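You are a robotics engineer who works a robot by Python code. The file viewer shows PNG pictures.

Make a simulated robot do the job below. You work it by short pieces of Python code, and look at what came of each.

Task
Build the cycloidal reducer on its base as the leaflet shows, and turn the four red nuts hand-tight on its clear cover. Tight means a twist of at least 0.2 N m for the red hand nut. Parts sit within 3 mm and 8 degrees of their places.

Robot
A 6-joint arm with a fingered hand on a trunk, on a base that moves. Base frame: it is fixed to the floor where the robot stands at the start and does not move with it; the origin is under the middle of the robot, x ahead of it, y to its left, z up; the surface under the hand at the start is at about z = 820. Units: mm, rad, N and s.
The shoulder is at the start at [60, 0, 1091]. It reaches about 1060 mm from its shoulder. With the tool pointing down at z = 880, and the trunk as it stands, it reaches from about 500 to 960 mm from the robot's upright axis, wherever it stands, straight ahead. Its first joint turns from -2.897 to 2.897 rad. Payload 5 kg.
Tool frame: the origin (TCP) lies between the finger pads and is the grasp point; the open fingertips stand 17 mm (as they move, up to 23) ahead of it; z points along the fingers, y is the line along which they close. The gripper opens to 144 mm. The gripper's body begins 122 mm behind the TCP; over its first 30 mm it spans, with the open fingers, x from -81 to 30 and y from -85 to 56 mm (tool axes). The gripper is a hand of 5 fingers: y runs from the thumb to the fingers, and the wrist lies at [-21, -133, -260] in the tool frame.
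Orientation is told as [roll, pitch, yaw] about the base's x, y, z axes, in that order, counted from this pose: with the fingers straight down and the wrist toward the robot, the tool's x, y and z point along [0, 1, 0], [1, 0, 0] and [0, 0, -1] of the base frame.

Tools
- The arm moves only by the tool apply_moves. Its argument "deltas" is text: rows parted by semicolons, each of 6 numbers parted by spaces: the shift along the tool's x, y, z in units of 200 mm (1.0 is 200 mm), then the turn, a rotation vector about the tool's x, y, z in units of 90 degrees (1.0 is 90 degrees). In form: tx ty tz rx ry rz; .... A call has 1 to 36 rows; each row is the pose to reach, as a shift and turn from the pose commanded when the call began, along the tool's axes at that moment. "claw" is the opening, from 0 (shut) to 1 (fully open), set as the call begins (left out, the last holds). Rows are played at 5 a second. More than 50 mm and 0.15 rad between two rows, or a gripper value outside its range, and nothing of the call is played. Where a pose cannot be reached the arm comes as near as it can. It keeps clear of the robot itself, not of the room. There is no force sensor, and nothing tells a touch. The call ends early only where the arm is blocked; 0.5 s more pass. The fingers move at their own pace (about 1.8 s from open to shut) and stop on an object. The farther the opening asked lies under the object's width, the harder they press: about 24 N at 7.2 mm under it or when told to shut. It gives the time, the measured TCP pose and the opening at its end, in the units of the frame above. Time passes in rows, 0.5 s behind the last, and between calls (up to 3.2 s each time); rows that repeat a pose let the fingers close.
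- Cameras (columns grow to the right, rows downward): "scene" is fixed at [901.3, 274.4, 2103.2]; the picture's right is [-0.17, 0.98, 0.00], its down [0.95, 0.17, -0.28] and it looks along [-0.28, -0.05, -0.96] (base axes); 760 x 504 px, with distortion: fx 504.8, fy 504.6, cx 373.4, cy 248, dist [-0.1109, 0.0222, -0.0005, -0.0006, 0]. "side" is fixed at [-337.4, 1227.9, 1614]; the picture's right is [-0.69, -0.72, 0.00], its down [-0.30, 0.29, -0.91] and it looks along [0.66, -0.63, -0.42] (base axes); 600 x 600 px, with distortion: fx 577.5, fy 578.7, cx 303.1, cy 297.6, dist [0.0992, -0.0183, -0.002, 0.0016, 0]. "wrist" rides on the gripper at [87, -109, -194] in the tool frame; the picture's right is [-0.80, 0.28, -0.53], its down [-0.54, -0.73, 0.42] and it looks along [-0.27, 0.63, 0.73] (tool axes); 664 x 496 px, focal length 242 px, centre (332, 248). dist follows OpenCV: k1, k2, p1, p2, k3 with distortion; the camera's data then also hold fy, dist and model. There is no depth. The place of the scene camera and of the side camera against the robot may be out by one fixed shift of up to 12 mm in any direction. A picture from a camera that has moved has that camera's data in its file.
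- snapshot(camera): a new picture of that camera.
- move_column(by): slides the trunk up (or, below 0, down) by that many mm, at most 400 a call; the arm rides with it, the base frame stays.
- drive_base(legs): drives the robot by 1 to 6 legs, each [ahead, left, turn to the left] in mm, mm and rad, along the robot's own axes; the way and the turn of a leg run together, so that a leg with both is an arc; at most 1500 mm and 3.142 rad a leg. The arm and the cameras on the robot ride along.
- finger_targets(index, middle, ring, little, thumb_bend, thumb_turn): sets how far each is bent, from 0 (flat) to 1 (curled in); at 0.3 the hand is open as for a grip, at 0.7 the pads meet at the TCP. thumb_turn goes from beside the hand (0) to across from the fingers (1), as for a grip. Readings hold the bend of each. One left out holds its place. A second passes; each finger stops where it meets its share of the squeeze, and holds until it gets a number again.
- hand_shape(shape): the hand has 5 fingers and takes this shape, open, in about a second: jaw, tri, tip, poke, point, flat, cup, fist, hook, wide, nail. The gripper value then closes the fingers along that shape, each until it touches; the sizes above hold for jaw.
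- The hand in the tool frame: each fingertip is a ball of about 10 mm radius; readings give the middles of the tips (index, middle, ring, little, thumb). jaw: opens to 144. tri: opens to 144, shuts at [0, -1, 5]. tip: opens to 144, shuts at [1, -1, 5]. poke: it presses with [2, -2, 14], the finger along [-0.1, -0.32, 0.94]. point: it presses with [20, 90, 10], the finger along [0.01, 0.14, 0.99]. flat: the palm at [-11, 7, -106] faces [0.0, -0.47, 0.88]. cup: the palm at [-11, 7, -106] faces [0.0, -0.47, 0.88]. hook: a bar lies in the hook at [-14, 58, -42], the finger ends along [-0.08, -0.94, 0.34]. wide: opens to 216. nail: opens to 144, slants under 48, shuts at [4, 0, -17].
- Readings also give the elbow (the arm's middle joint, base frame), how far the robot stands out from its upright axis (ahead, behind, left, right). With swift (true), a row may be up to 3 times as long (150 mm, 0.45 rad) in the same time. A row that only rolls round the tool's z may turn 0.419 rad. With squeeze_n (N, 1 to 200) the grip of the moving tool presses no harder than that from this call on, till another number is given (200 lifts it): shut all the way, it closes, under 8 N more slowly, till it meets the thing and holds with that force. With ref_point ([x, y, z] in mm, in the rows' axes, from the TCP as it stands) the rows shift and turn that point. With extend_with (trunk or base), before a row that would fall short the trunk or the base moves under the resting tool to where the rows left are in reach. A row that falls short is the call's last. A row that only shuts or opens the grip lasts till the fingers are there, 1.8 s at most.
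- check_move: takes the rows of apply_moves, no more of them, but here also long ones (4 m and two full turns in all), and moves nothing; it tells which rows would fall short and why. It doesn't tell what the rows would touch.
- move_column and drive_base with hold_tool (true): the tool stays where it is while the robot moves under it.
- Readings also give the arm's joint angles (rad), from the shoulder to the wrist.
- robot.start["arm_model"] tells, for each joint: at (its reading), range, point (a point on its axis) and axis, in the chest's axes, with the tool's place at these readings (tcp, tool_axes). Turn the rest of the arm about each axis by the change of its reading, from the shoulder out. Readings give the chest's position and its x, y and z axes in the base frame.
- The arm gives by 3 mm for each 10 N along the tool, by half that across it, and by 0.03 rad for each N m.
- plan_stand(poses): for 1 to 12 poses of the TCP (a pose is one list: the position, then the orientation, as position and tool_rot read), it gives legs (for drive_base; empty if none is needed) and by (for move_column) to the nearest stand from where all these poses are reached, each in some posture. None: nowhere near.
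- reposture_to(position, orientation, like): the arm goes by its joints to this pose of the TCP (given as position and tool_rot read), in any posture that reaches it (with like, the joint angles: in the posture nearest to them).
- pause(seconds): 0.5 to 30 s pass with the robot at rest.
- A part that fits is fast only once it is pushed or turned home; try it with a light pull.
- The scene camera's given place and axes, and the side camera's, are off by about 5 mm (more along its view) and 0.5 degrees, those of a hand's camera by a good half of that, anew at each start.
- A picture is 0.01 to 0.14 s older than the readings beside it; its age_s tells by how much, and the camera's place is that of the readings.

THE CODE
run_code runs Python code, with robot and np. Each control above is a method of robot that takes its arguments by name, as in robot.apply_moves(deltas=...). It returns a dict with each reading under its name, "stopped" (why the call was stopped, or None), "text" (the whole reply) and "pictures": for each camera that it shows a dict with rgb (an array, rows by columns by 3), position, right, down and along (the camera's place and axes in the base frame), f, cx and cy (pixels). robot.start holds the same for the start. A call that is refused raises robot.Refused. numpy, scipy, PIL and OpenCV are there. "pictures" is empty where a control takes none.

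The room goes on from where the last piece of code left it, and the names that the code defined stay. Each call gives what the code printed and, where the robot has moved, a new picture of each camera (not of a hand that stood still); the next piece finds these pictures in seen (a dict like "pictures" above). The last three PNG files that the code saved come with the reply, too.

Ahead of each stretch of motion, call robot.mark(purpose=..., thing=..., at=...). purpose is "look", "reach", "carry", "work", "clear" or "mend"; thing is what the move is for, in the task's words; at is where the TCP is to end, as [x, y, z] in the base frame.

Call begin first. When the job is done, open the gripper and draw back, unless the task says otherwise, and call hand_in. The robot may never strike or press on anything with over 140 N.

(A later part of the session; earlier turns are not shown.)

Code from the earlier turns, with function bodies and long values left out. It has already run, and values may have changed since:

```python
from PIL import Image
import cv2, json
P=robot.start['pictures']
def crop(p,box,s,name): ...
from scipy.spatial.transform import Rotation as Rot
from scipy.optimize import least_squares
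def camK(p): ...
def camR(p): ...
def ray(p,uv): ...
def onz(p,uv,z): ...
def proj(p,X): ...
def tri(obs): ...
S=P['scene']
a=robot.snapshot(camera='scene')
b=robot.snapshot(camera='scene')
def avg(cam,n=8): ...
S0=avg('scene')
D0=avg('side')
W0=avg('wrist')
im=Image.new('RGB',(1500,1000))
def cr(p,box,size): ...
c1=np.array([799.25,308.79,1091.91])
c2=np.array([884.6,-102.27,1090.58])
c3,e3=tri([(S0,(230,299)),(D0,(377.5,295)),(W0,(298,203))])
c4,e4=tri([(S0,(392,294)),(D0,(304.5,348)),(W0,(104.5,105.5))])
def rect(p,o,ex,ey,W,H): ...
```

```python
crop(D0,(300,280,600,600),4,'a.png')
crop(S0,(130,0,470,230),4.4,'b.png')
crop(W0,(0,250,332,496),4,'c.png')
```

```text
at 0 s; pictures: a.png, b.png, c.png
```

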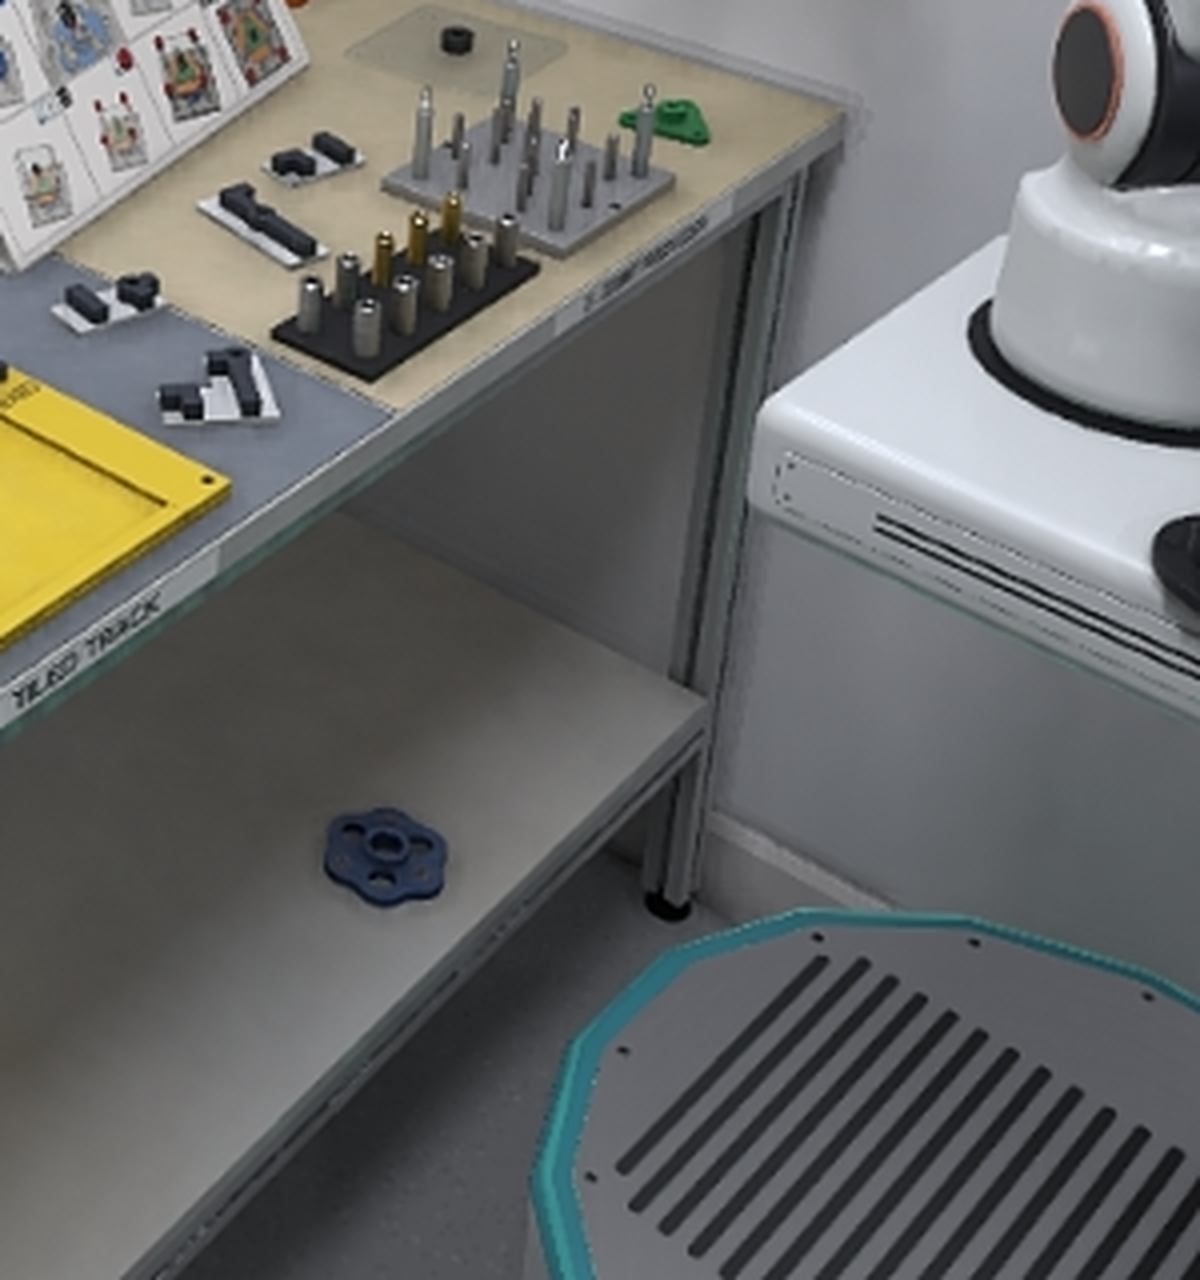

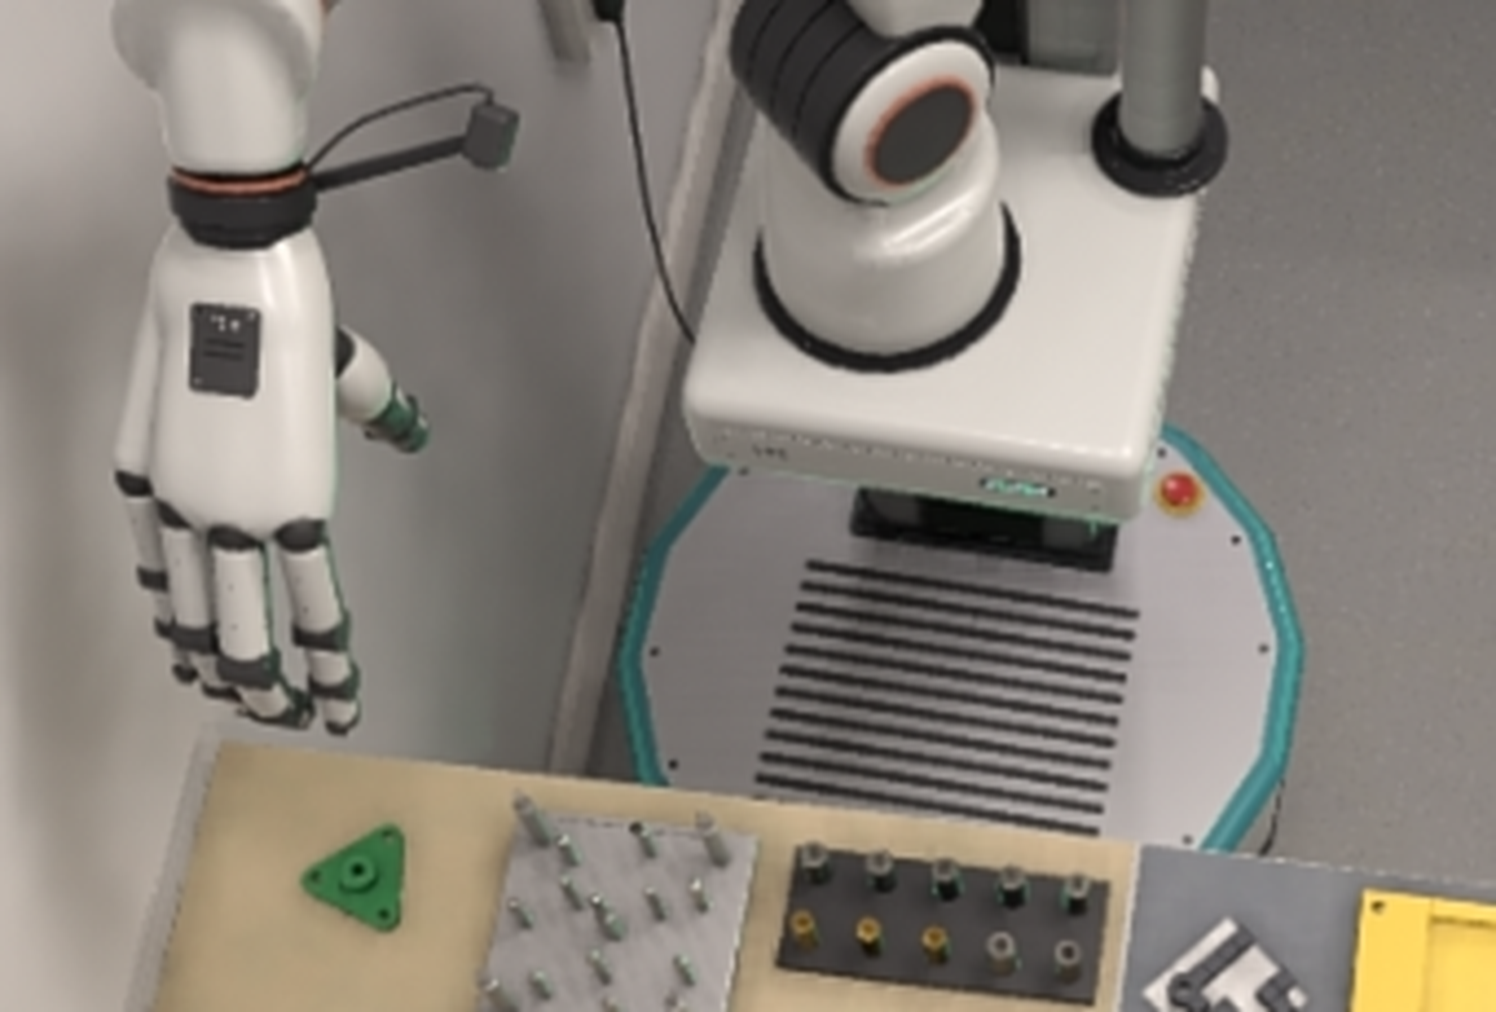

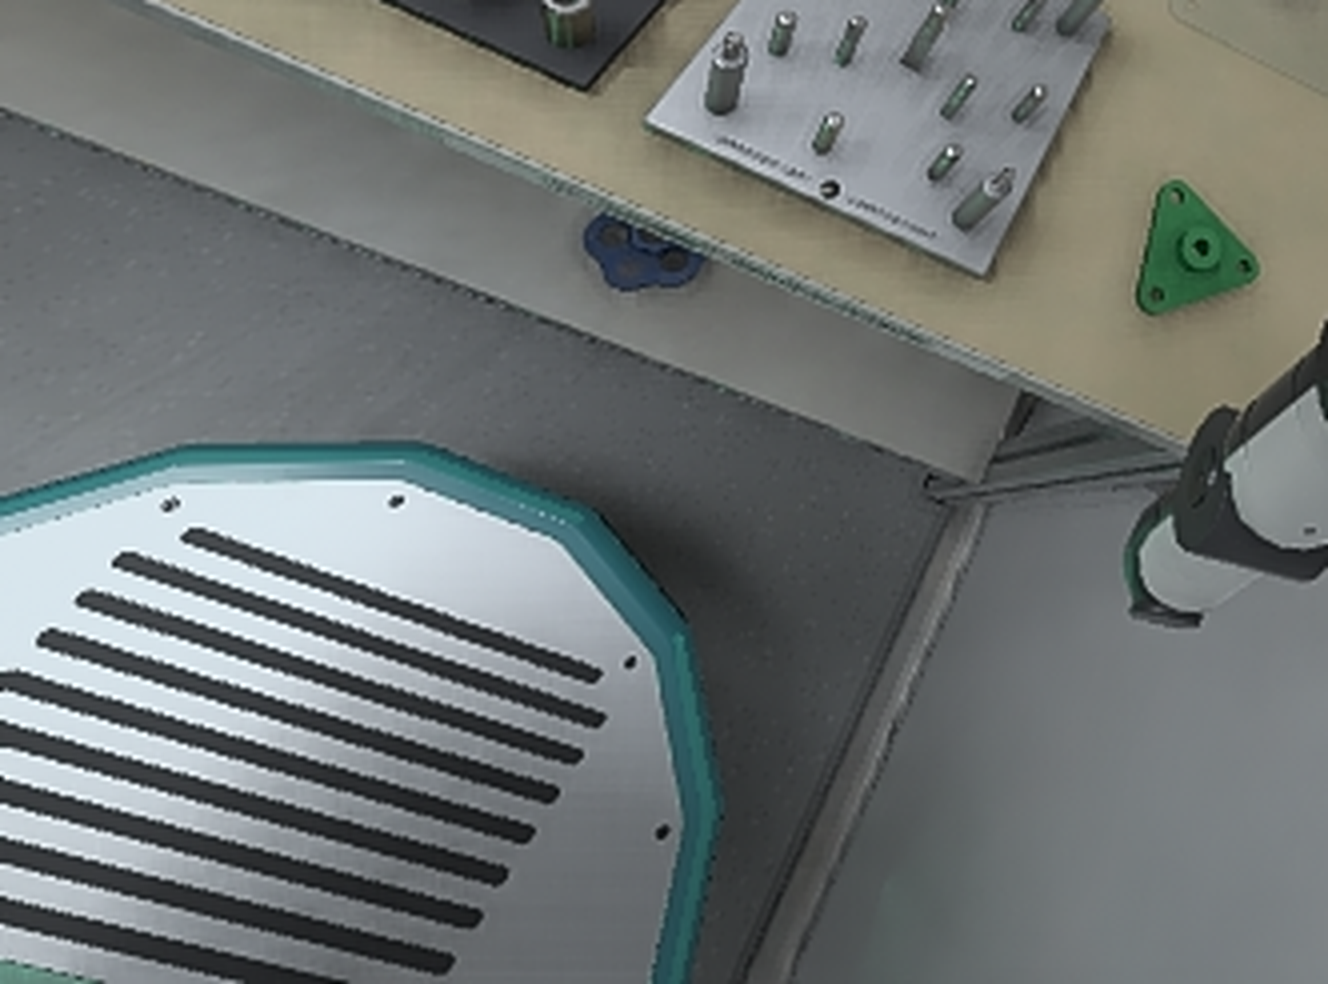

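```python
def d4(u,v): return (300+u/4-.5,280+v/4-.5)
def w4(u,v): return (u/4-.5,250+v/4-.5)
def s4(u,v): return (130+u/4.4-.5,v/4.4-.5)
print('shelf corner',tri([(D0,d4(708,702)),(W0,w4(972,480))]))
print('shelf disc',tri([(D0,d4(387,845)),(W0,w4(655,232))]))
print('bolt',tri([(D0,d4(818,937)),(W0,w4(630,662))]))
print('bolt',tri([(D0,d4(974,943)),(W0,w4(662,832)),(S0,s4(674,764))]))
print('bolt',tri([(D0,d4(624,1050)),(W0,w4(397,501))]))
print('bolt',tri([(D0,d4(590,1177)),(W0,w4(170,504))]))
print('foot',onz(D0,d4(668,907),5))
print('skirting',onz(D0,d4(715,880),0), onz(S0,s4(595,760),0),onz(S0,s4(640,490),0), onz(W0,w4(745,975),0),onz(W0,w4(935,520),0))
print('table corner',tri([(D0,d4(842,108)),(S0,s4(222,742))]))
print('chest',tri([(D0,d4(768,410)),(S0,s4(1135,455))]))
for uv in [(125,398),(360,434),(598,461),(179,169),(388,193),(604,218),(228,374),(394,370),(150,285)]:
    print(uv,onz(S0,uv,820))
crop(S0,(100,270,430,450),4.5,'a.png')
crop(D0,(0,180,420,420),3.6,'b.png')
```

```text
shelf corner (array([ 437.52, -329.65,  261.67]), [array([-3. , -0.8]), array([-0.3,  3. ])])
shelf disc (array([508.81,  20.84, 273.97]), [array([-1.8, -0.9]), array([-0.5,  1.8])])
bolt (array([ 239.82, -157.93,  255.9 ]), [array([-3. , -0.6]), array([-0.7,  3.4])])
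bolt (array([ 149.59, -229.21,  275.22]), [array([-0.8, -2. ]), array([-7.3,  8.4]), array([-1.7,  4. ])])
bolt (array([279.45,  42.12, 255.35]), [array([-2.7, -0.9]), array([-1. ,  2.9])])
bolt (array([236.67, 150.  , 253.72]), [array([-2.7, -1. ]), array([-1.3,  3. ])])
foot [ 447.7  -350.73    5.  ]
skirting [ 439.01 -417.75    0.  ] [  25.03 -384.61    0.  ] [-296.39 -413.88    0.  ] [  62.74 -397.44    0.  ] [ 432.45 -364.5     0.  ]
table corner (array([ 403.18, -360.23,  836.27]), [array([ 1. , -0.4]), array([0.6, 1. ])])
chest (array([158.39, 185.19, 920.37]), [array([ 2.8, -1. ]), array([1.2, 2. ])])
(125, 398) [1028.16 -338.78  820.  ]
(360, 434) [999.91 258.91 820.  ]
(598, 461) [971.86 846.08 820.  ]
(179, 169) [ 397.12 -372.98  820.  ]
(388, 193) [369.56 221.46 820.  ]
(604, 218) [335.71 822.13 820.  ]
(228, 374) [918.58 -92.35 820.  ]
(394, 370) [834.19 314.75 820.  ]
(150, 285) [ 734.61 -355.81  820.  ]
at 0 s; pictures: a.png, b.png
```

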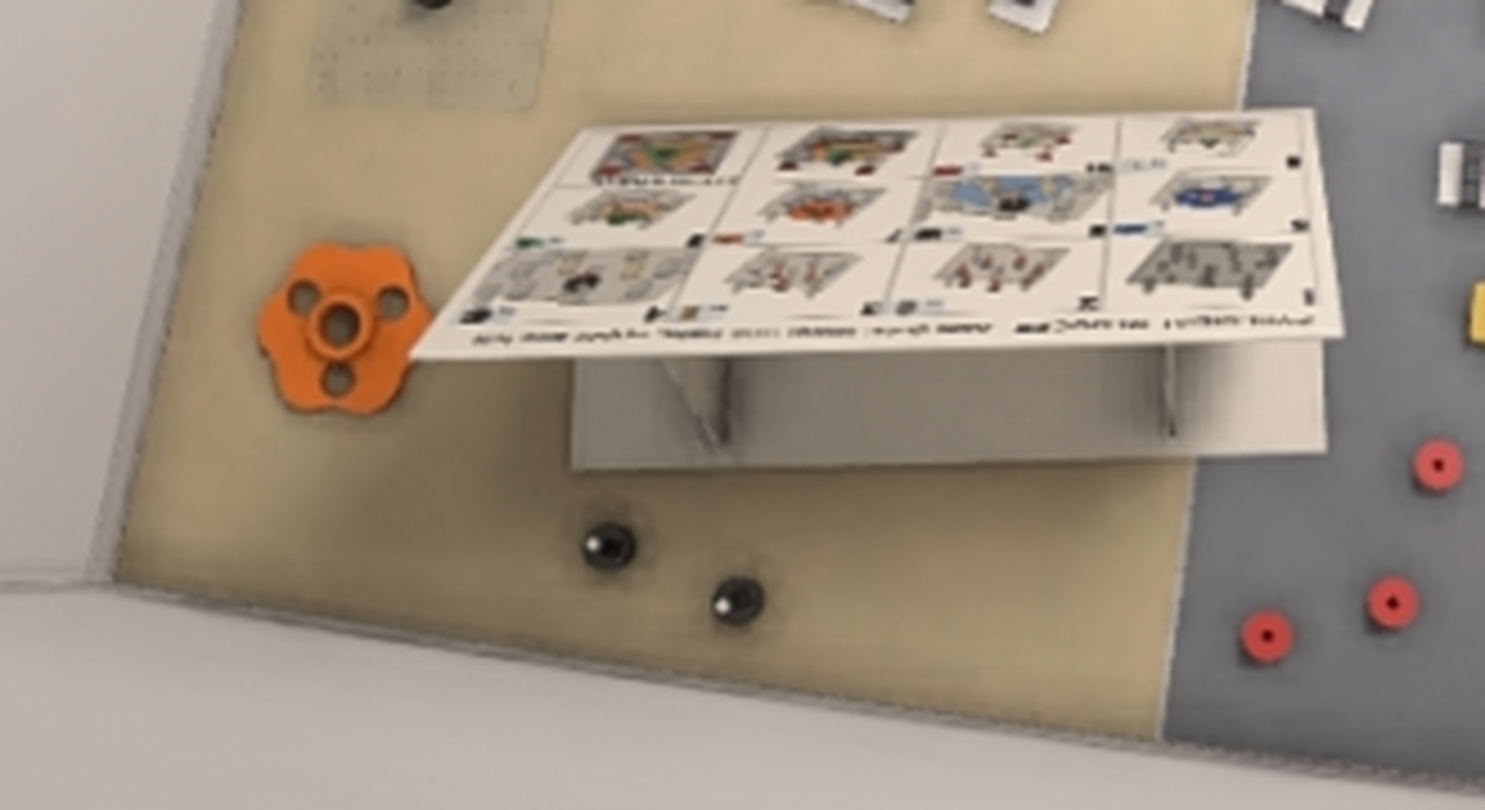

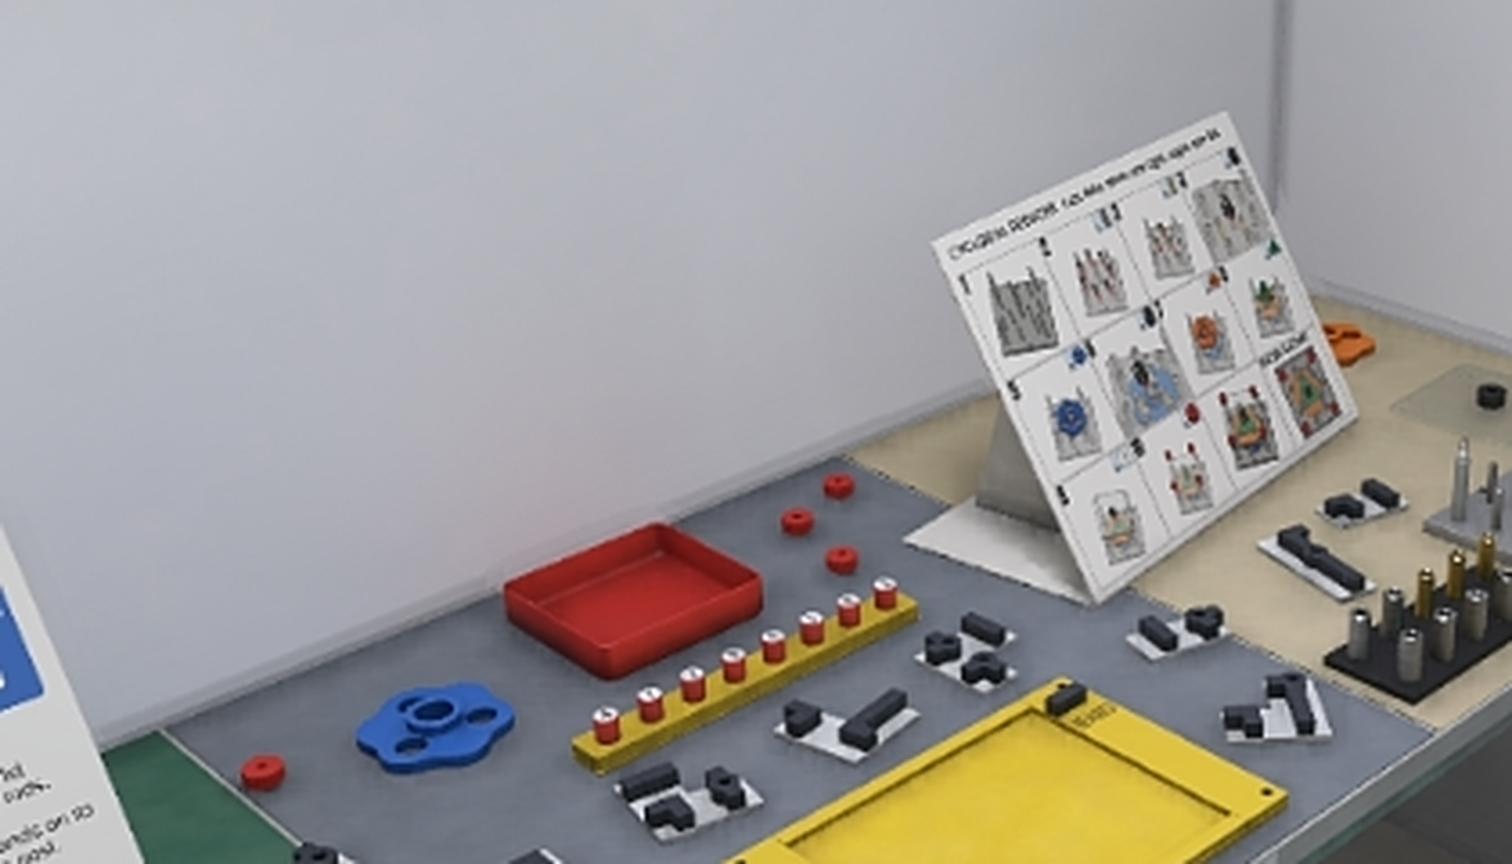

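```python
import time, os
print(os.cpu_count())
AM=robot.start['arm_model']
q0=np.array(AM['at']);JR=np.array(AM['range']);JP=np.array(AM['point']);JA=np.array(AM['axis'])
R0=np.array([[0,1,0],[1,0,0],[0,0,-1.]])
def rv(v): return Rot.from_rotvec(v).as_matrix()
def Rrpy(r): return Rot.from_euler('xyz',r).as_matrix()@R0
def rpy(R): return Rot.from_matrix(R@R0.T).as_euler('xyz')
def Rz(d): return rv([0,0,np.radians(d)])
def fk(q):
    R=np.eye(3);t=np.zeros(3);pts=[]
    for i in range(7):
        pts.append(R@JP[i]+t)
        if i==2: continue
        Ri=rv(JA[i]/np.linalg.norm(JA[i])*(q[i]-q0[i])); ti=JP[i]-Ri@JP[i]
        t=R@ti+t;R=R@Ri
    return R@np.array(AM['tcp'])+t,R@np.array(AM['tool_axes']).T,np.array(pts)
print(fk(np.zeros(7)))
# features in the start wrist picture (4.5x crop from (0,150))
def w45(u,v): return (u/4.5-.5,150+v/4.5-.5)
def s7(u,v): return (190+u/7-.5,170+v/7-.5)
def d10(u,v): return (360+u/10-.5,275+v/10-.5)
F={'cNL':[w45(726,585),s7(787,142),d10(808,672)],'cNR':[w45(1110,757),None,d10(1092,490)],'cFL':[w45(953,301),s7(722,505),d10(355,495)],'cFR':[w45(1250,478),s7(335,457),None],
 'sN':[w45(933,662),s7(592,127),d10(937,566)],'sF':[w45(1102,397),s7(524,467),d10(518,412)],
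 'r0':[w45(636,443),s7(876,170),d10(670,598)],'r1':[w45(511,383),s7(979,181),d10(590,648)],'r2':[w45(376,317),s7(1083,194),d10(503,700)],'r3':[w45(228,247),s7(1189,205),d10(415,756)],'r4':[w45(72,171),s7(1295,217),d10(322,815)],
 'b0':[w45(725,354),s7(856,275),d10(533,546)],'b1':[w45(609,294),s7(961,287),d10(450,592)],'b2':[w45(487,230),s7(1066,300),d10(363,640)],'r5':[w45(355,162),s7(1172,313),d10(272,696)],'r6':[w45(213,88),s7(1278,325),d10(180,753)],
 'green':[w45(1350,726),s7(149,193),d10(1080,317)],'pNL':[w45(826,494),s7(697,112),d10(812,402)],'pNR':[w45(1134,645),s7(405,72),d10(1025,268)],'pFL':[w45(1002,272),None,d10(466,272)],'pFR':[w45(1253,414),None,d10(686,152)]}
for k,v in F.items():
    ob=[(p,np.array(u)) for p,u in zip((W0,S0,D0),v) if u is not None]
    X,e=tri(ob);print(k,X,e)
```

```text
2
(array([ 109.9 ,   21.19, 1052.28]), array([[-0. , -0.8,  0.6],
       [ 1. , -0. ,  0. ],
       [ 0. ,  0.6,  0.8]]), array([[  59.9 ,   -0.1 , -171.4 ],
       [  59.88,   -0.09,    0.2 ],
       [  59.93,   -0.1 ,  106.39],
       [  98.96,   -0.16,  353.95],
       [  59.77,   -0.13,  485.29],
       [  59.78,   -0.16,  764.2 ],
       [  59.77,   -0.11,  834.24]]))
cNL [420.18 -12.86 841.63] [array([-9.8,  3.7]), array([-2.5,  3.4]), array([ 0.3, -1.8])]
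cNR [ 436.4  -168.5   833.87] [array([-0.7,  3.7]), array([-2.1, -0.8])]
cFL [566.62  -4.48 844.12] [array([-6.5,  1.1]), array([-2.2,  2.9]), array([ 1.1, -1.6])]
cFR [ 569.18 -151.    857.53] [array([-2.9, -0.7]), array([-2.3, -0.1])]
sN [427.93 -85.66 846.53] [array([-7.5,  4.4]), array([-1.7,  3.2]), array([ 0.2, -2.2])]
sF [564.36 -78.54 847.07] [array([-4.7,  1.5]), array([-1.3,  2.5]), array([ 1. , -1.7])]
r0 [437.9   30.03 873.37] [array([-10.5,   3.1]), array([-2.4,  3.5]), array([ 0.4, -1.8])]
r1 [435.93  68.46 872.76] [array([-11.9,   2.8]), array([-2.6,  3.6]), array([ 0.4, -1.6])]
r2 [434.56 107.64 872.05] [array([-13.3,   2.2]), array([-2.7,  3.8]), array([ 0.4, -1.5])]
r3 [432.34 147.34 871.36] [array([-15.1,   1.7]), array([-2.7,  4. ]), array([ 0.5, -1.3])]
r4 [430.59 187.13 870.41] [array([-17.3,   1.1]), array([-2.8,  4.2]), array([ 0.5, -1.3])]
b0 [480.3   31.7  873.67] [array([-9.2,  2.1]), array([-2.3,  3.5]), array([ 0.8, -1.8])]
b1 [478.59  70.7  873.61] [array([-10.2,   1.5]), array([-2.5,  3.6]), array([ 0.8, -1.5])]
b2 [477.26 109.7  873.3 ] [array([-11.4,   0.9]), array([-2.6,  3.7]), array([ 0.9, -1.3])]
r5 [475.65 149.34 871.91] [array([-12.7,   0.5]), array([-2.6,  4. ]), array([ 1. , -1.3])]
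r6 [473.74 189.02 871.17] [array([-14.1,   0.2]), array([-2.5,  4.2]), array([ 1. , -1.3])]
green [ 483.41 -243.49  854.56] [array([-3.6,  4.1]), array([-0.4,  2.4]), array([-0.1, -2.4])]
pNL [439.66 -31.46 911.28] [array([-8.8,  3.5]), array([-2.1,  3. ]), array([ 0.3, -1.9])]
pNR [ 443.14 -138.53  917.4 ] [array([-6.3,  4.2]), array([-1.4,  2.6]), array([ 0.1, -2.2])]
pFL [558.31 -31.11 906.13] [array([-0.4,  1. ]), array([-0.5, -0.4])]
pFR [ 561.16 -139.13  910.84] [array([-0.6,  1.6]), array([-0.8, -0.7])]
at 0 s; pictures: none, as the robot has not moved
```

```python
def adj(p,d):
    q=dict(p);q['position']=np.array(p['position'])+d[:3];R=camR(p)@rv(d[3:6]).T
    q['right'],q['down'],q['along']=R;return q
F2={k:list(v) for k,v in F.items()}
F2['lTR']=[(361.5,86),(191,349.5),(340.5,211)]
F2['lTL']=[None,(398.5,344.5),(258.5,247.5)]
F2['lBR']=[(298,203),(230,299),(377.5,295)]
F2['lBL']=[(104.5,105.5),(392,294),(304.5,348)]
F2['shelf']=[w4(972,480),None,d4(708,702)]
F2['sd']=[w4(655,232),None,d4(387,845)]
F2['bo1']=[w4(630,662),None,d4(818,937)]
F2['bo2']=[w4(662,832),s4(674,764),d4(974,943)]
F2['bo3']=[w4(397,501),None,d4(624,1050)]
F2['bo4']=[w4(170,504),None,d4(590,1177)]
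def d36(u,v): return (u/3.6-.5,180+v/3.6-.5)
def s5(u,v): return (360+u/5-.5,340+v/5-.5)
F2['n1']=[None,s5(298,166),d36(842,555)];F2['n2']=[None,s5(248,319),d36(797,517)];F2['n3']=[None,s5(108,356),d36(839,482)];F2['n4']=[None,s5(1180,370),d36(263,767)]
F2['blue']=[None,s5(976,293),d36(431,709)]
F2['knob']=[w45(1464,411),(130+295/4.5-.5,160+478/4.5-.5),d10(545,130)]
names=list(F2)
X0=np.array([tri([(p,np.array(u)) for p,u in zip((W0,S0,D0),F2[k]) if u is not None])[0] for k in names])
def res(x):
    cs=[adj(W0,x[0:6]),adj(S0,x[6:12]+np.r_[x[18:21],0,0,0]),adj(D0,x[12:18]+np.r_[x[18:21],0,0,0])];X=x[21:].reshape(-1,3);r=[]
    for i,k in enumerate(names):
        for c,u in zip(cs,F2[k]):
            if u is not None: r+=list((proj(c,X[i])-u)/.5)
    r+=list(x[0:3]/2)+list(x[3:6]/.004)+list(x[6:9]/5)+list(x[9:12]/.007)+list(x[12:15]/5)+list(x[15:18]/.007)+list(x[18:21]/6)
    for a,b in [('cNL','cNR'),('cNL','cFL'),('sN','sF'),('r0','r4'),('n1','n4'),('n1','n3'),('lTL','lTR'),('r6','r0'),('pNL','pNR')]:
        r.append((X[names.index(a),2]-X[names.index(b),2])/.7)
    return np.array(r)
sol=least_squares(res,np.r_[np.zeros(21),X0.ravel()],loss='soft_l1');x=sol.x
print(x[:21].reshape(-1,3)*np.array([1,57.3,1,57.3,1,57.3,1])[:,None],np.sqrt(np.mean(sol.fun**2)))
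XB=dict(zip(names,x[21:].reshape(-1,3)))
for k in names: print(k,XB[k])
dS=x[6:12]+np.r_[x[18:21],0,0,0];dD=x[12:18]+np.r_[x[18:21],0,0,0]
S1=adj(S0,dS);D1=adj(D0,dD);W1=adj(W0,x[:6])
```

```text
[[-0.6   0.16  0.21]
 [ 0.13  0.3  -0.08]
 [ 4.24  0.92  1.78]
 [-0.06 -0.65  0.11]
 [ 0.37 -2.03 -3.74]
 [ 0.16  0.08  0.13]
 [10.3  -1.44 -2.  ]] 0.4428168931093995
cNL [433.86 -14.97 824.3 ]
cNR [ 441.96 -166.64  824.26]
cFL [584.22  -6.74 824.56]
cFR [ 589.69 -159.52  821.4 ]
sN [442.37 -89.57 826.83]
sF [582.12 -82.63 826.83]
r0 [451.75  29.42 857.43]
r1 [449.61  68.6  857.29]
r2 [447.86 108.46 857.46]
r3 [445.38 148.67 857.6 ]
r4 [443.54 188.79 857.41]
b0 [495.26  30.94 856.94]
b1 [493.06  70.76 857.72]
b2 [491.28 110.42 858.18]
r5 [489.32 150.69 857.7 ]
r6 [487.2  191.09 857.6 ]
green [ 500.62 -253.84  831.  ]
pNL [453.78 -33.31 895.03]
pNR [ 459.08 -145.01  895.41]
pFL [565.1  -27.68 895.68]
pFR [ 570.25 -138.77  898.46]
lTR [ 908.68 -106.53 1078.33]
lTL [ 822.23  305.08 1078.24]
lBR [ 761.67 -138.37  818.04]
lBL [674.55 274.1  817.51]
shelf [ 439.58 -325.68  254.68]
sd [510.38  26.31 268.71]
bo1 [ 241.13 -152.01  253.84]
bo2 [ 160.68 -235.21  252.25]
bo3 [280.41  48.03 253.57]
bo4 [237.48 156.   253.23]
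n1 [859.68 375.1  827.26]
n2 [936.63 362.51 827.48]
n3 [965.61 298.2  827.2 ]
n4 [887.53 823.98 827.32]
blue [866.57 716.23 833.11]
knob [ 694.46 -244.33  833.21]
at 0 s; pictures: none, as the robot has not moved
```

```python
from PIL import ImageDraw
st=robot.start
def pose(st): return np.array(st['position'],float),Rrpy(st['tool_rot'])
def show(p,box,s,name=None,pts=(),lines=(),sph=(),gain=1.,gamma=1.):
    rgb=p['rgb']
    if gain!=1 or gamma!=1: rgb=np.clip(255*(rgb/255.*gain)**gamma,0,255).astype(np.uint8)
    im=Image.fromarray(rgb).crop(box);im=im.resize((int(round(im.width*s)),int(round(im.height*s))),Image.BICUBIC);d=ImageDraw.Draw(im)
    T=lambda uv:(np.array(uv)+.5-box[:2])*s
    for X in pts:
        u,v=T(proj(p,X));d.line([u-4,v,u+4,v],fill=(255,0,0));d.line([u,v-4,u,v+4],fill=(255,0,0))
    for L in lines:
        col=(255,0,255)
        if isinstance(L,tuple): L,col=L
        d.line([tuple(T(a)) for a in proj(p,np.array(L))],fill=col)
    for X,r in sph:
        v=np.array(X)-p['position'];D=np.linalg.norm(v);v/=D;a=np.cross(v,[.3,.5,.1]);a/=np.linalg.norm(a);b=np.cross(v,a)
        t=np.linspace(0,2*np.pi,33)[:,None];rr=r*np.sqrt(max(1-(r/D)**2,0))
        C=np.array(X)-v*r*r/D+rr*(np.cos(t)*a+np.sin(t)*b)
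        d.line([tuple(T(a)) for a in proj(p,C)],fill=(0,255,0))
    if name: im.save(name)
    return im
p,R=pose(st);tips=p+np.array(st['fingertips'])@R.T
jp=fk(np.array(st['joint angles']))[2]+st['chest position']
sph=[(t,10) for t in tips]+[(jp[5],45),(W0['position'],15),(jp[6],38)]
show(S1,(130,0,290,180),6,'a.png',sph=sph,pts=[p])
show(D1,(440,90,600,270),6,'b.png',sph=sph,pts=[p])
show(W1,(260,150,664,496),3,'c.png',sph=sph[:5],pts=[p])
```

```text
at 0 s; pictures: a.png, b.png, c.png
```

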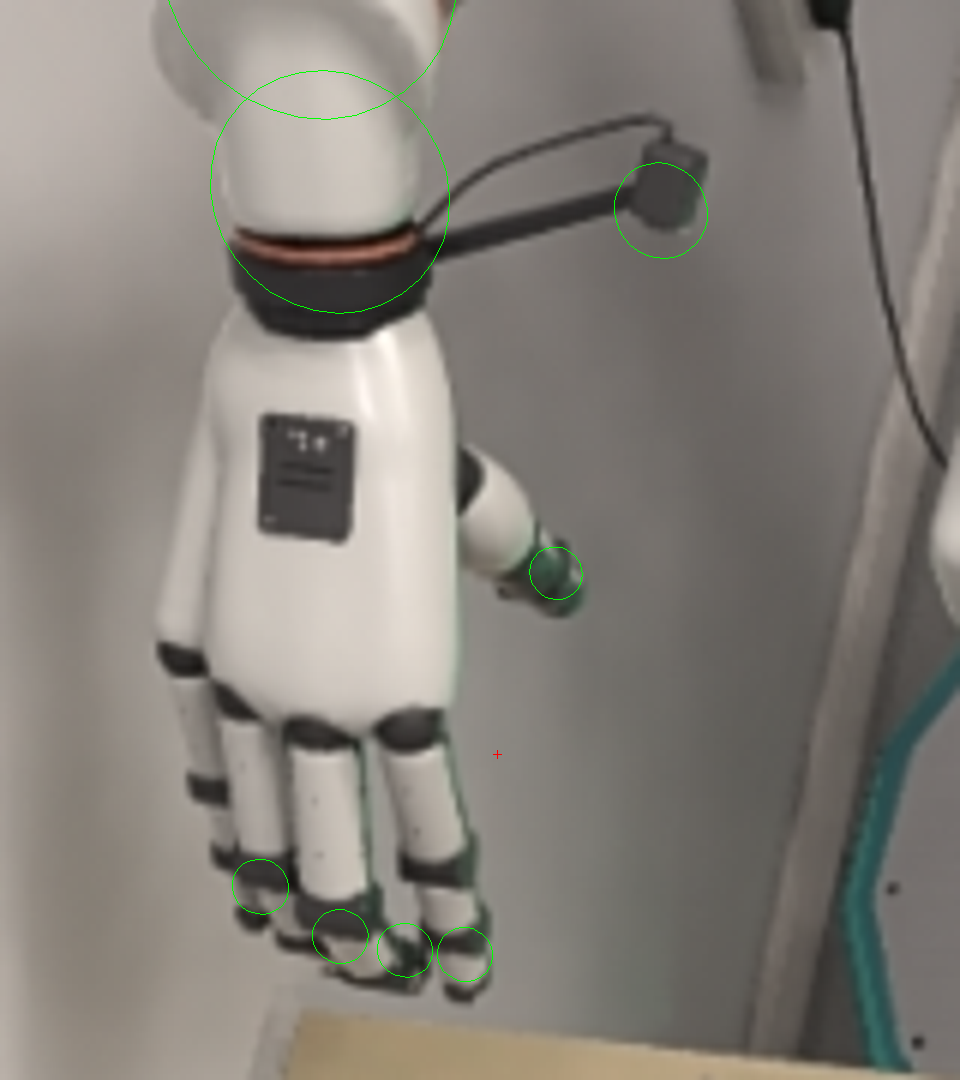

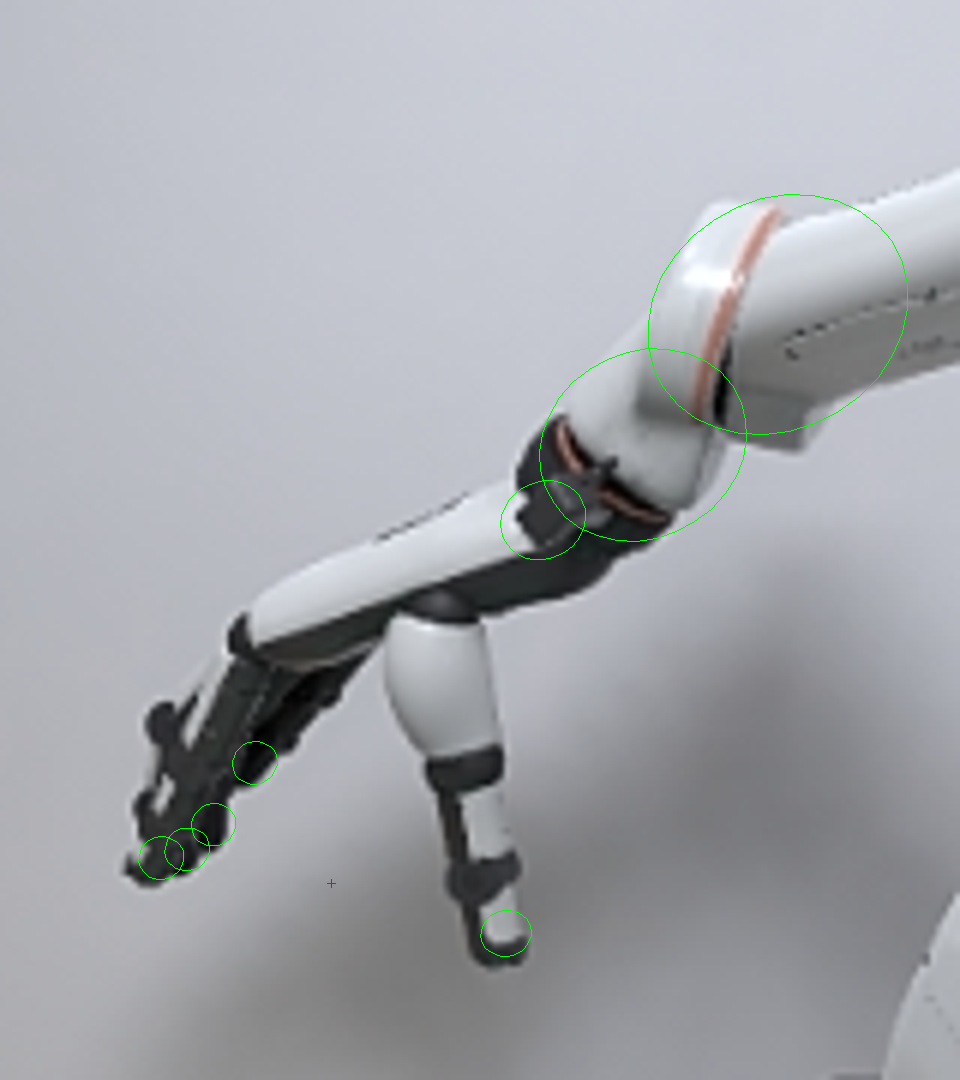

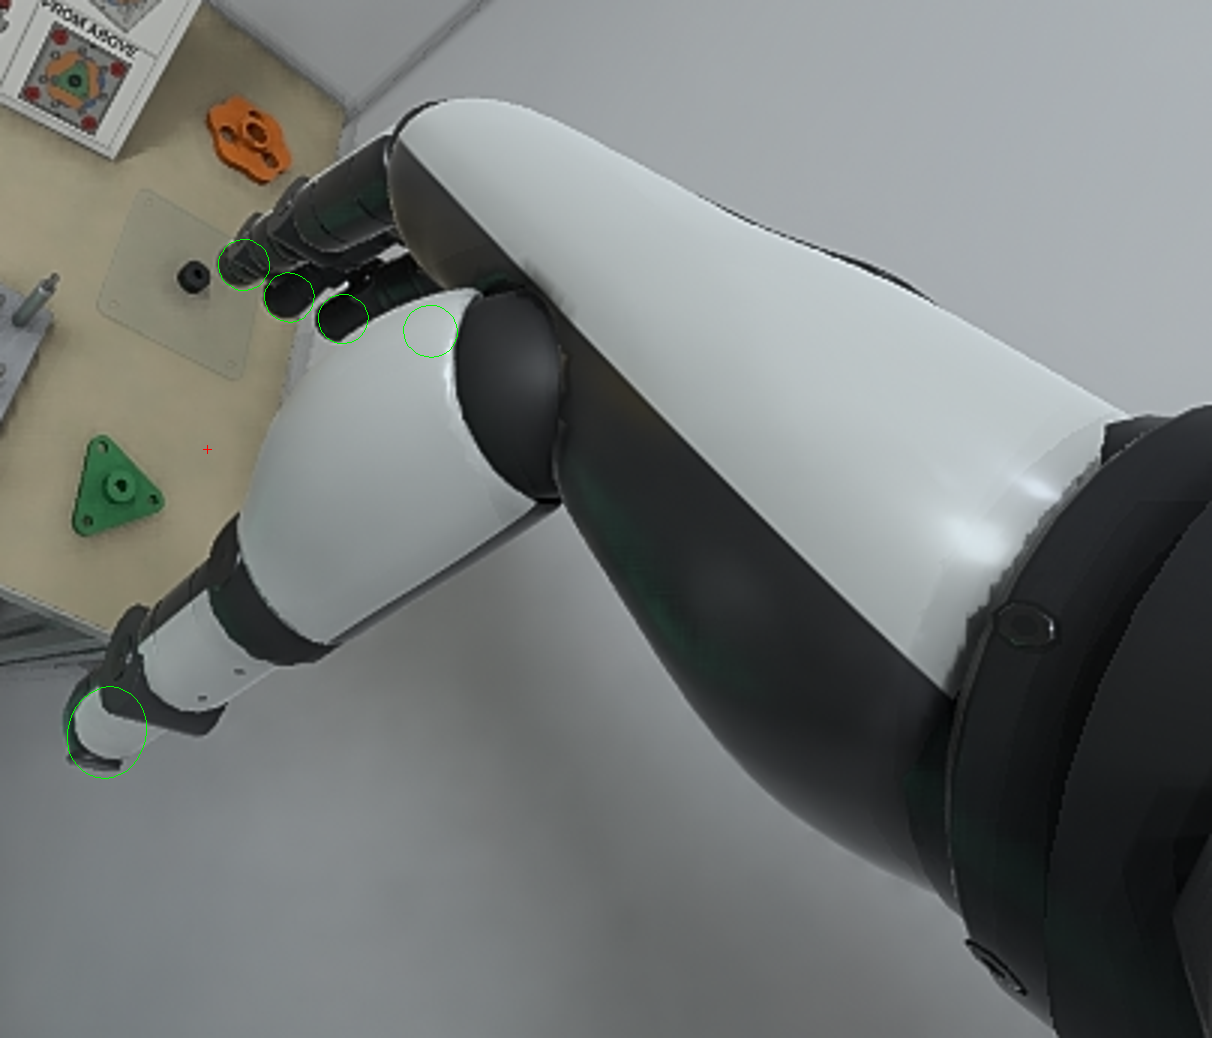

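```python
def onplane(p,uv,o,n):
    v=ray(p,uv)[0];c=np.array(p['position']);return c+v*((o-c)@n)/(v@n)
p,R=pose(st)
for k,uv,xx in [('iMCP',(252,655),12),('iPIP',(188,755),11),('iDIP',(165,812),10),('itip',(150,862),9),('tb',(440,605),10),('tMCP',(465,765),5),('tIP',(485,875),3),('ttip',(497,940),0),('palm',(370,590),10),('flange',(590,510),-21),('cam',(555,515),87),('wr',(770,320),-21)]:
    X=onplane(D1,(440+uv[0]/6-.5,90+uv[1]/6-.5),p+R[:,0]*xx,R[:,0]);print(k,(X-p)@R)
for k,uv in dict(cam1=(235.3,391.2),cam2=(263.6,403.2),orange=(175.2,341.5)).items(): print(k,onz(S1,uv,834))
for uv in [(125,398),(360,434),(598,461),(179,169),(388,193),(604,218),(227,374),(394,370),(120,398.5),(360,438),(258.5,369),(360,366)]:
    print(uv,onz(S1,uv,818))
```

```text
iMCP [ 12.    47.93 -98.32]
iPIP [ 11.    73.1  -46.86]
iDIP [ 10.    81.45 -17.65]
itip [ 9.   86.36  7.99]
tb [  10.   -33.8 -134.8]
tMCP [  5.   -54.22 -67.93]
tIP [  3.   -70.39 -21.7 ]
ttip [  0.   -79.24   6.6 ]
palm [  10.     -1.51 -135.67]
flange [ -21.    -75.71 -176.19]
cam [  87.   -112.31 -198.01]
wr [ -21.   -132.27 -259.06]
cam1 [985.13 -62.5  834.  ]
cam2 [999.8   12.92 834.  ]
orange [ 895.65 -243.65  834.  ]
(125, 398) [1058.83 -342.27  818.  ]
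(360, 434) [1029.3   257.22  818.  ]
(598, 461) [1000.05  845.3   818.  ]
(179, 169) [ 428.67 -374.13  818.  ]
(388, 193) [400.45 218.82 818.  ]
(604, 218) [366.05 817.09 818.  ]
(227, 374) [948.91 -97.36 818.  ]
(394, 370) [863.18 312.83 818.  ]
(120, 398.5) [1062.76 -354.95  818.  ]
(360, 438) [1038.57  258.92  818.  ]
(258.5, 369) [921.75 -21.48 818.  ]
(360, 366) [868.28 227.61 818.  ]
at 0 s; pictures: none, as the robot has not moved
```

```python
def chain(pts,n=3):
    o=[]
    for a,b in zip(pts[:-1],pts[1:]):
        for t in np.linspace(0,1,n,endpoint=False): o.append(np.array(a)*(1-t)+np.array(b)*t)
    o.append(np.array(pts[-1],float));return o
def handmodel(w=40):
    h=w/2+10;o=[]
    o+=chain([(1,h,5,10),(4,h+10,-19,11),(8,h+18,-47,12),(12,45,-98,14)])
    o+=chain([(0,-h,4,10),(3,-h-10,-22,12),(5,-h-12,-62,15),(10,-33,-135,20)])
    for x,dz in[(-14,0),(-40,-4),(-66,-12)]:
        o+=chain([(x,45,-98+dz,14),(x,35,-42+dz,13),(x,5,-40+dz,12)])
        o+=chain([(x,45,-98+dz,15),(x*.8,-45,-155,24)],4)
    o+=chain([(12,45,-98,15),(5,-45,-155,24)],4)
    o+=chain([(-21,-65,-170,38),(-21,-100,-216,38),(-21,-133,-260,52)],2)
    o+=chain([(5,-80,-190,8),(80,-110,-198,8)],4);o.append(np.array((90,-116,-203,22.)))
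    return np.array(o,float)
LB=dict(TR=np.array([906,-106,1080.]),TL=np.array([822,305,1080.]),BR=np.array([760,-138,818.]))
def dist_rect(X,o,a,b):
    la,lb=np.linalg.norm(a),np.linalg.norm(b);ea,eb=a/la,b/lb;d=X-o
    u=np.clip(d@ea,0,la);v=np.clip(d@eb,0,lb);return np.linalg.norm(d-u[...,None]*ea-v[...,None]*eb,axis=-1)
def strutpts():
    o=[];ey=(LB['TL']-LB['TR']);ey/=np.linalg.norm(ey)
    for s in(82,338):
        A=LB['BR']+ey*s;B=A+(LB['TR']-LB['BR'])*.7;C=A+np.array([ey[1],-ey[0],0])*175
        for t in np.linspace(0,1,20): o.append(B*(1-t)+C*t)
    return np.array(o)
SP=strutpts()
def envclear(X,r,detail=False):
    d1=dist_rect(X,LB['TR'],LB['TL']-LB['TR'],LB['BR']-LB['TR'])-3-r
    d2=(1062-(X[...,1]+342)*.0495-X[...,0])-r
    d3=(X[...,1]-(-378+(X[...,0]-428)*.0505))-r
    d4_=np.min(np.linalg.norm(X[...,None,:]-SP,axis=-1),-1)-3-r
    if detail: return dict(leaf=(d1.min(),d1.argmin()),back=(d2.min(),d2.argmin()),right=(d3.min(),d3.argmin()),strut=(d4_.min(),d4_.argmin()))
    return np.minimum(np.minimum(d1,d2),np.minimum(d3,d4_))
WR=np.array([-21.3,-133.4,-260.2])
def armpts(sh,w):
    d=w-sh;D=np.linalg.norm(d);a,b=355.9,412.1
    if D>a+b: return None
    u=d/D;n=np.array([0,0,1.])-u*u[2];n/=np.linalg.norm(n);x=(a*a-b*b+D*D)/2/D;e=sh+u*x+n*np.sqrt(max(a*a-x*x,0))
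    f=(w-e)/b;up=n-f*(n@f);up/=np.linalg.norm(up)
    # forearm axis runs through a point 137 from the elbow
    return np.array([w+(e-w)*t for t in np.linspace(0.08,1,12)]),e
def Rtool(yaw,ry=0,rx=0): return Rz(yaw)@R0@rv([0,np.radians(ry),0])@rv([np.radians(rx),0,0])
def Rtool2(yaw,ry=0,rx=0): return Rz(yaw)@R0@rv([np.radians(rx),0,0])@rv([0,np.radians(ry),0])
HM=handmodel(40)
def search(c,shs,rxs=(0,),reach=760):
    out=[]
    for yaw in range(-30,181,5):
        for ry in range(-70,71,5):
            for rx in rxs:
                R=Rtool2(yaw,ry,rx);p=c-R@np.array([0,0,5.]);X=p+HM[:,:3]@R.T
                tab=(X[:,2]-HM[:,3]-818)[(np.abs(HM[:,2]-5)>12)].min()
                ch=min(envclear(X,HM[:,3]).min(),tab+10)
                if ch<-5: continue
                w=p+R@WR
                for sh in shs:
                    D=np.linalg.norm(w-sh)
                    if D>reach: continue
                    A,e=armpts(np.array(sh,float),w);ca=envclear(A,45).min()
                    out.append((min(ch,ca),yaw,ry,rx,ch,ca,tab,D,*sh,*w))
    out.sort(reverse=True);return np.array(out)
shs=[(155,-45,z) for z in(900,1000,1100,1180)]
for c in[(985,-62.5,831),(1000,13,831)]:
    o=search(np.array(c,float),shs,(-10,0,10));print(len(o));print(o[:14])
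```

```text
567
[[  19.95   95.    -30.    -10.     19.95   75.22    9.95  759.5   155.    -45.   1000.    886.37 -244.89 1044.5 ]
 [  19.95   90.    -30.    -10.     19.95   75.95    9.95  753.08  155.    -45.   1180.    870.85 -235.6  1044.5 ]
 [  19.95   90.    -30.    -10.     19.95   75.54    9.95  742.86  155.    -45.   1100.    870.85 -235.6  1044.5 ]
 [  19.95   90.    -30.    -10.     19.95   74.47    9.95  742.12  155.    -45.   1000.    870.85 -235.6  1044.5 ]
 [  19.95   90.    -30.    -10.     19.95   72.78    9.95  754.75  155.    -45.    900.    870.85 -235.6  1044.5 ]
 [  19.37   85.    -30.    -10.     19.37   72.1     9.95  736.5   155.    -45.   1180.    856.19 -225.   1044.5 ]
 [  19.37   85.    -30.    -10.     19.37   71.59    9.95  726.05  155.    -45.   1100.    856.19 -225.   1044.5 ]
 [  19.37   85.    -30.    -10.     19.37   70.45    9.95  725.29  155.    -45.   1000.    856.19 -225.   1044.5 ]
 [  19.37   85.    -30.    -10.     19.37   68.68    9.95  738.21  155.    -45.    900.    856.19 -225.   1044.5 ]
 [  17.51   90.    -35.    -10.     17.51   78.32    8.96  735.17  155.    -45.   1180.    850.34 -233.72 1033.81]
 [  17.51   90.    -35.    -10.     17.51   77.84    8.96  723.52  155.    -45.   1100.    850.34 -233.72 1033.81]
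 [  17.51   90.    -35.    -10.     17.51   76.76    8.96  721.28  155.    -45.   1000.    850.34 -233.72 1033.81]
 [  17.51   90.    -35.    -10.     17.51   75.11    8.96  732.81  155.    -45.    900.    850.34 -233.72 1033.81]
 [  16.89  100.    -35.    -10.     16.89   66.23    8.96  757.45  155.    -45.   1000.    882.11 -254.5  1033.81]]
28
[[  15.6   105.    -40.    -10.     15.6    23.83    7.86  758.04  155.    -45.   1100.    894.85 -190.17 1021.39]
 [  15.6   105.    -40.    -10.     15.6    23.18    7.86  754.26  155.    -45.   1000.    894.85 -190.17 1021.39]
 [  10.29  110.    -45.    -10.     10.29   32.84    6.67  756.51  155.    -45.   1000.    894.9  -202.49 1007.34]
 [   8.32  115.    -45.      0.      8.32   15.79   11.53  758.09  155.    -45.   1000.    900.07 -180.79 1033.59]
 [   6.13  105.    -45.    -10.      6.13   26.82    6.67  756.41  155.    -45.   1180.    876.52 -192.51 1007.34]
 [   6.13  105.    -45.    -10.      6.13   26.64    6.67  742.25  155.    -45.   1100.    876.52 -192.51 1007.34]
 [   6.13  105.    -45.    -10.      6.13   25.86    6.67  736.48  155.    -45.   1000.    876.52 -192.51 1007.34]
 [   6.13  105.    -45.    -10.      6.13   24.61    6.67  744.23  155.    -45.    900.    876.52 -192.51 1007.34]
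 [   6.07  100.    -35.    -10.      6.07   15.54    8.96  757.01  155.    -45.   1100.    897.11 -179.   1033.81]
 [   6.07  100.    -35.    -10.      6.07   14.72    8.96  754.87  155.    -45.   1000.    897.11 -179.   1033.81]
 [   1.49  110.    -50.    -10.      1.49   35.47    5.4   748.5   155.    -45.   1100.    877.99 -205.73  991.78]
 [   1.49  110.    -50.    -10.      1.49   34.84    5.4   740.68  155.    -45.   1000.    877.99 -205.73  991.78]
 [   1.49  110.    -50.    -10.      1.49   33.86    5.4   746.3   155.    -45.    900.    877.99 -205.73  991.78]
 [   0.62  100.    -40.    -10.      0.62   19.41    7.86  752.01  155.    -45.   1180.    877.54 -180.23 1021.39]]
at 0 s; pictures: none, as the robot has not moved
```

```python
feet=dict(ring=[(944,413),(1066,404),(1148,477),(1150,577),(1056,642),(925,613),(876,504)],out=[(1070,448),(948,514),(1069,576)],ctr=[(1026,518)],post=[(810,562),(974,350),(1201,479),(1086,695)])
G={k:onz(W1,np.array([w45(*u) for u in v]),826) for k,v in feet.items()}
c=G['ring'].mean(0);print(c,G['ctr'],G['post'].mean(0))
for k in G:
    d=G[k]-c;print(k,np.c_[np.hypot(d[:,0],d[:,1]),np.degrees(np.arctan2(d[:,1],d[:,0]))].T)
# heights from the side camera
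for k,(ft,tp) in dict(ring=((870,566),(880,452)),ring2=((926,496),(935,384)),ring3=((555,518),(563,403)),post=((792,622),(811,400)),postsh=((792,622),(806,448)),roller=((316,928),(322,815)),brass=((355,760),(363,640)),plate=((808,696),(808,672))).items():
    A=onz(D1,d10(*ft),826); n=A-D1['position'];n[2]=0
    B=onplane(D1,d10(*tp),A,n);print(k,A,B[2]-826)
for k in('r0','r4','b0','r6'): print(k,XB[k])
for w in (0,):
    q=np.array(st['joint angles']);
    for e in(2.258,2.4,2.5,2.565):
        q[3]=e;pp=fk(q)[2];print(e,np.linalg.norm(pp[5]-pp[1]))
```

```text
[513.69 -86.56 826.  ] [[512.28 -86.28 826.  ]] [513.46 -86.24 826.  ]
ring [[  56.22   57.47   55.8    56.7    56.1    57.06   56.73]
 [  67.92   15.18  -35.76  -86.46 -137.85  169.75  119.15]]
out [[  37.6    30.83   31.05]
 [   3.8   122.77 -117.53]]
ctr [[  1.44]
 [168.61]]
post [[  80.55   80.68   79.5    80.49]
 [ 137.67   47.48  -42.22 -132.87]]
ring [456.14 -76.61 826.  ] 36.221784538904444
ring2 [ 469.76 -124.96  826.  ] 36.16343852776879
ring3 [534.92 -35.89 826.  ] 37.12449973638536
post [451.98 -32.78 826.  ] 69.05033145475977
postsh [451.98 -32.78 826.  ] 54.297008453655394
roller [440.59 191.05 826.  ] 33.15791428588011
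brass [487.07 116.48 826.  ] 36.58603637662304
plate [424.71  -0.65 826.  ] 7.367215386204293
r0 [451.75  29.42 857.43]
r4 [443.54 188.79 857.41]
b0 [495.26  30.94 856.94]
r6 [487.2  191.09 857.6 ]
2.258 400.65355545768534
2.4 353.70419687381246
2.5 319.681517045701
2.565 297.20714915302415
at 0 s; pictures: none, as the robot has not moved
```

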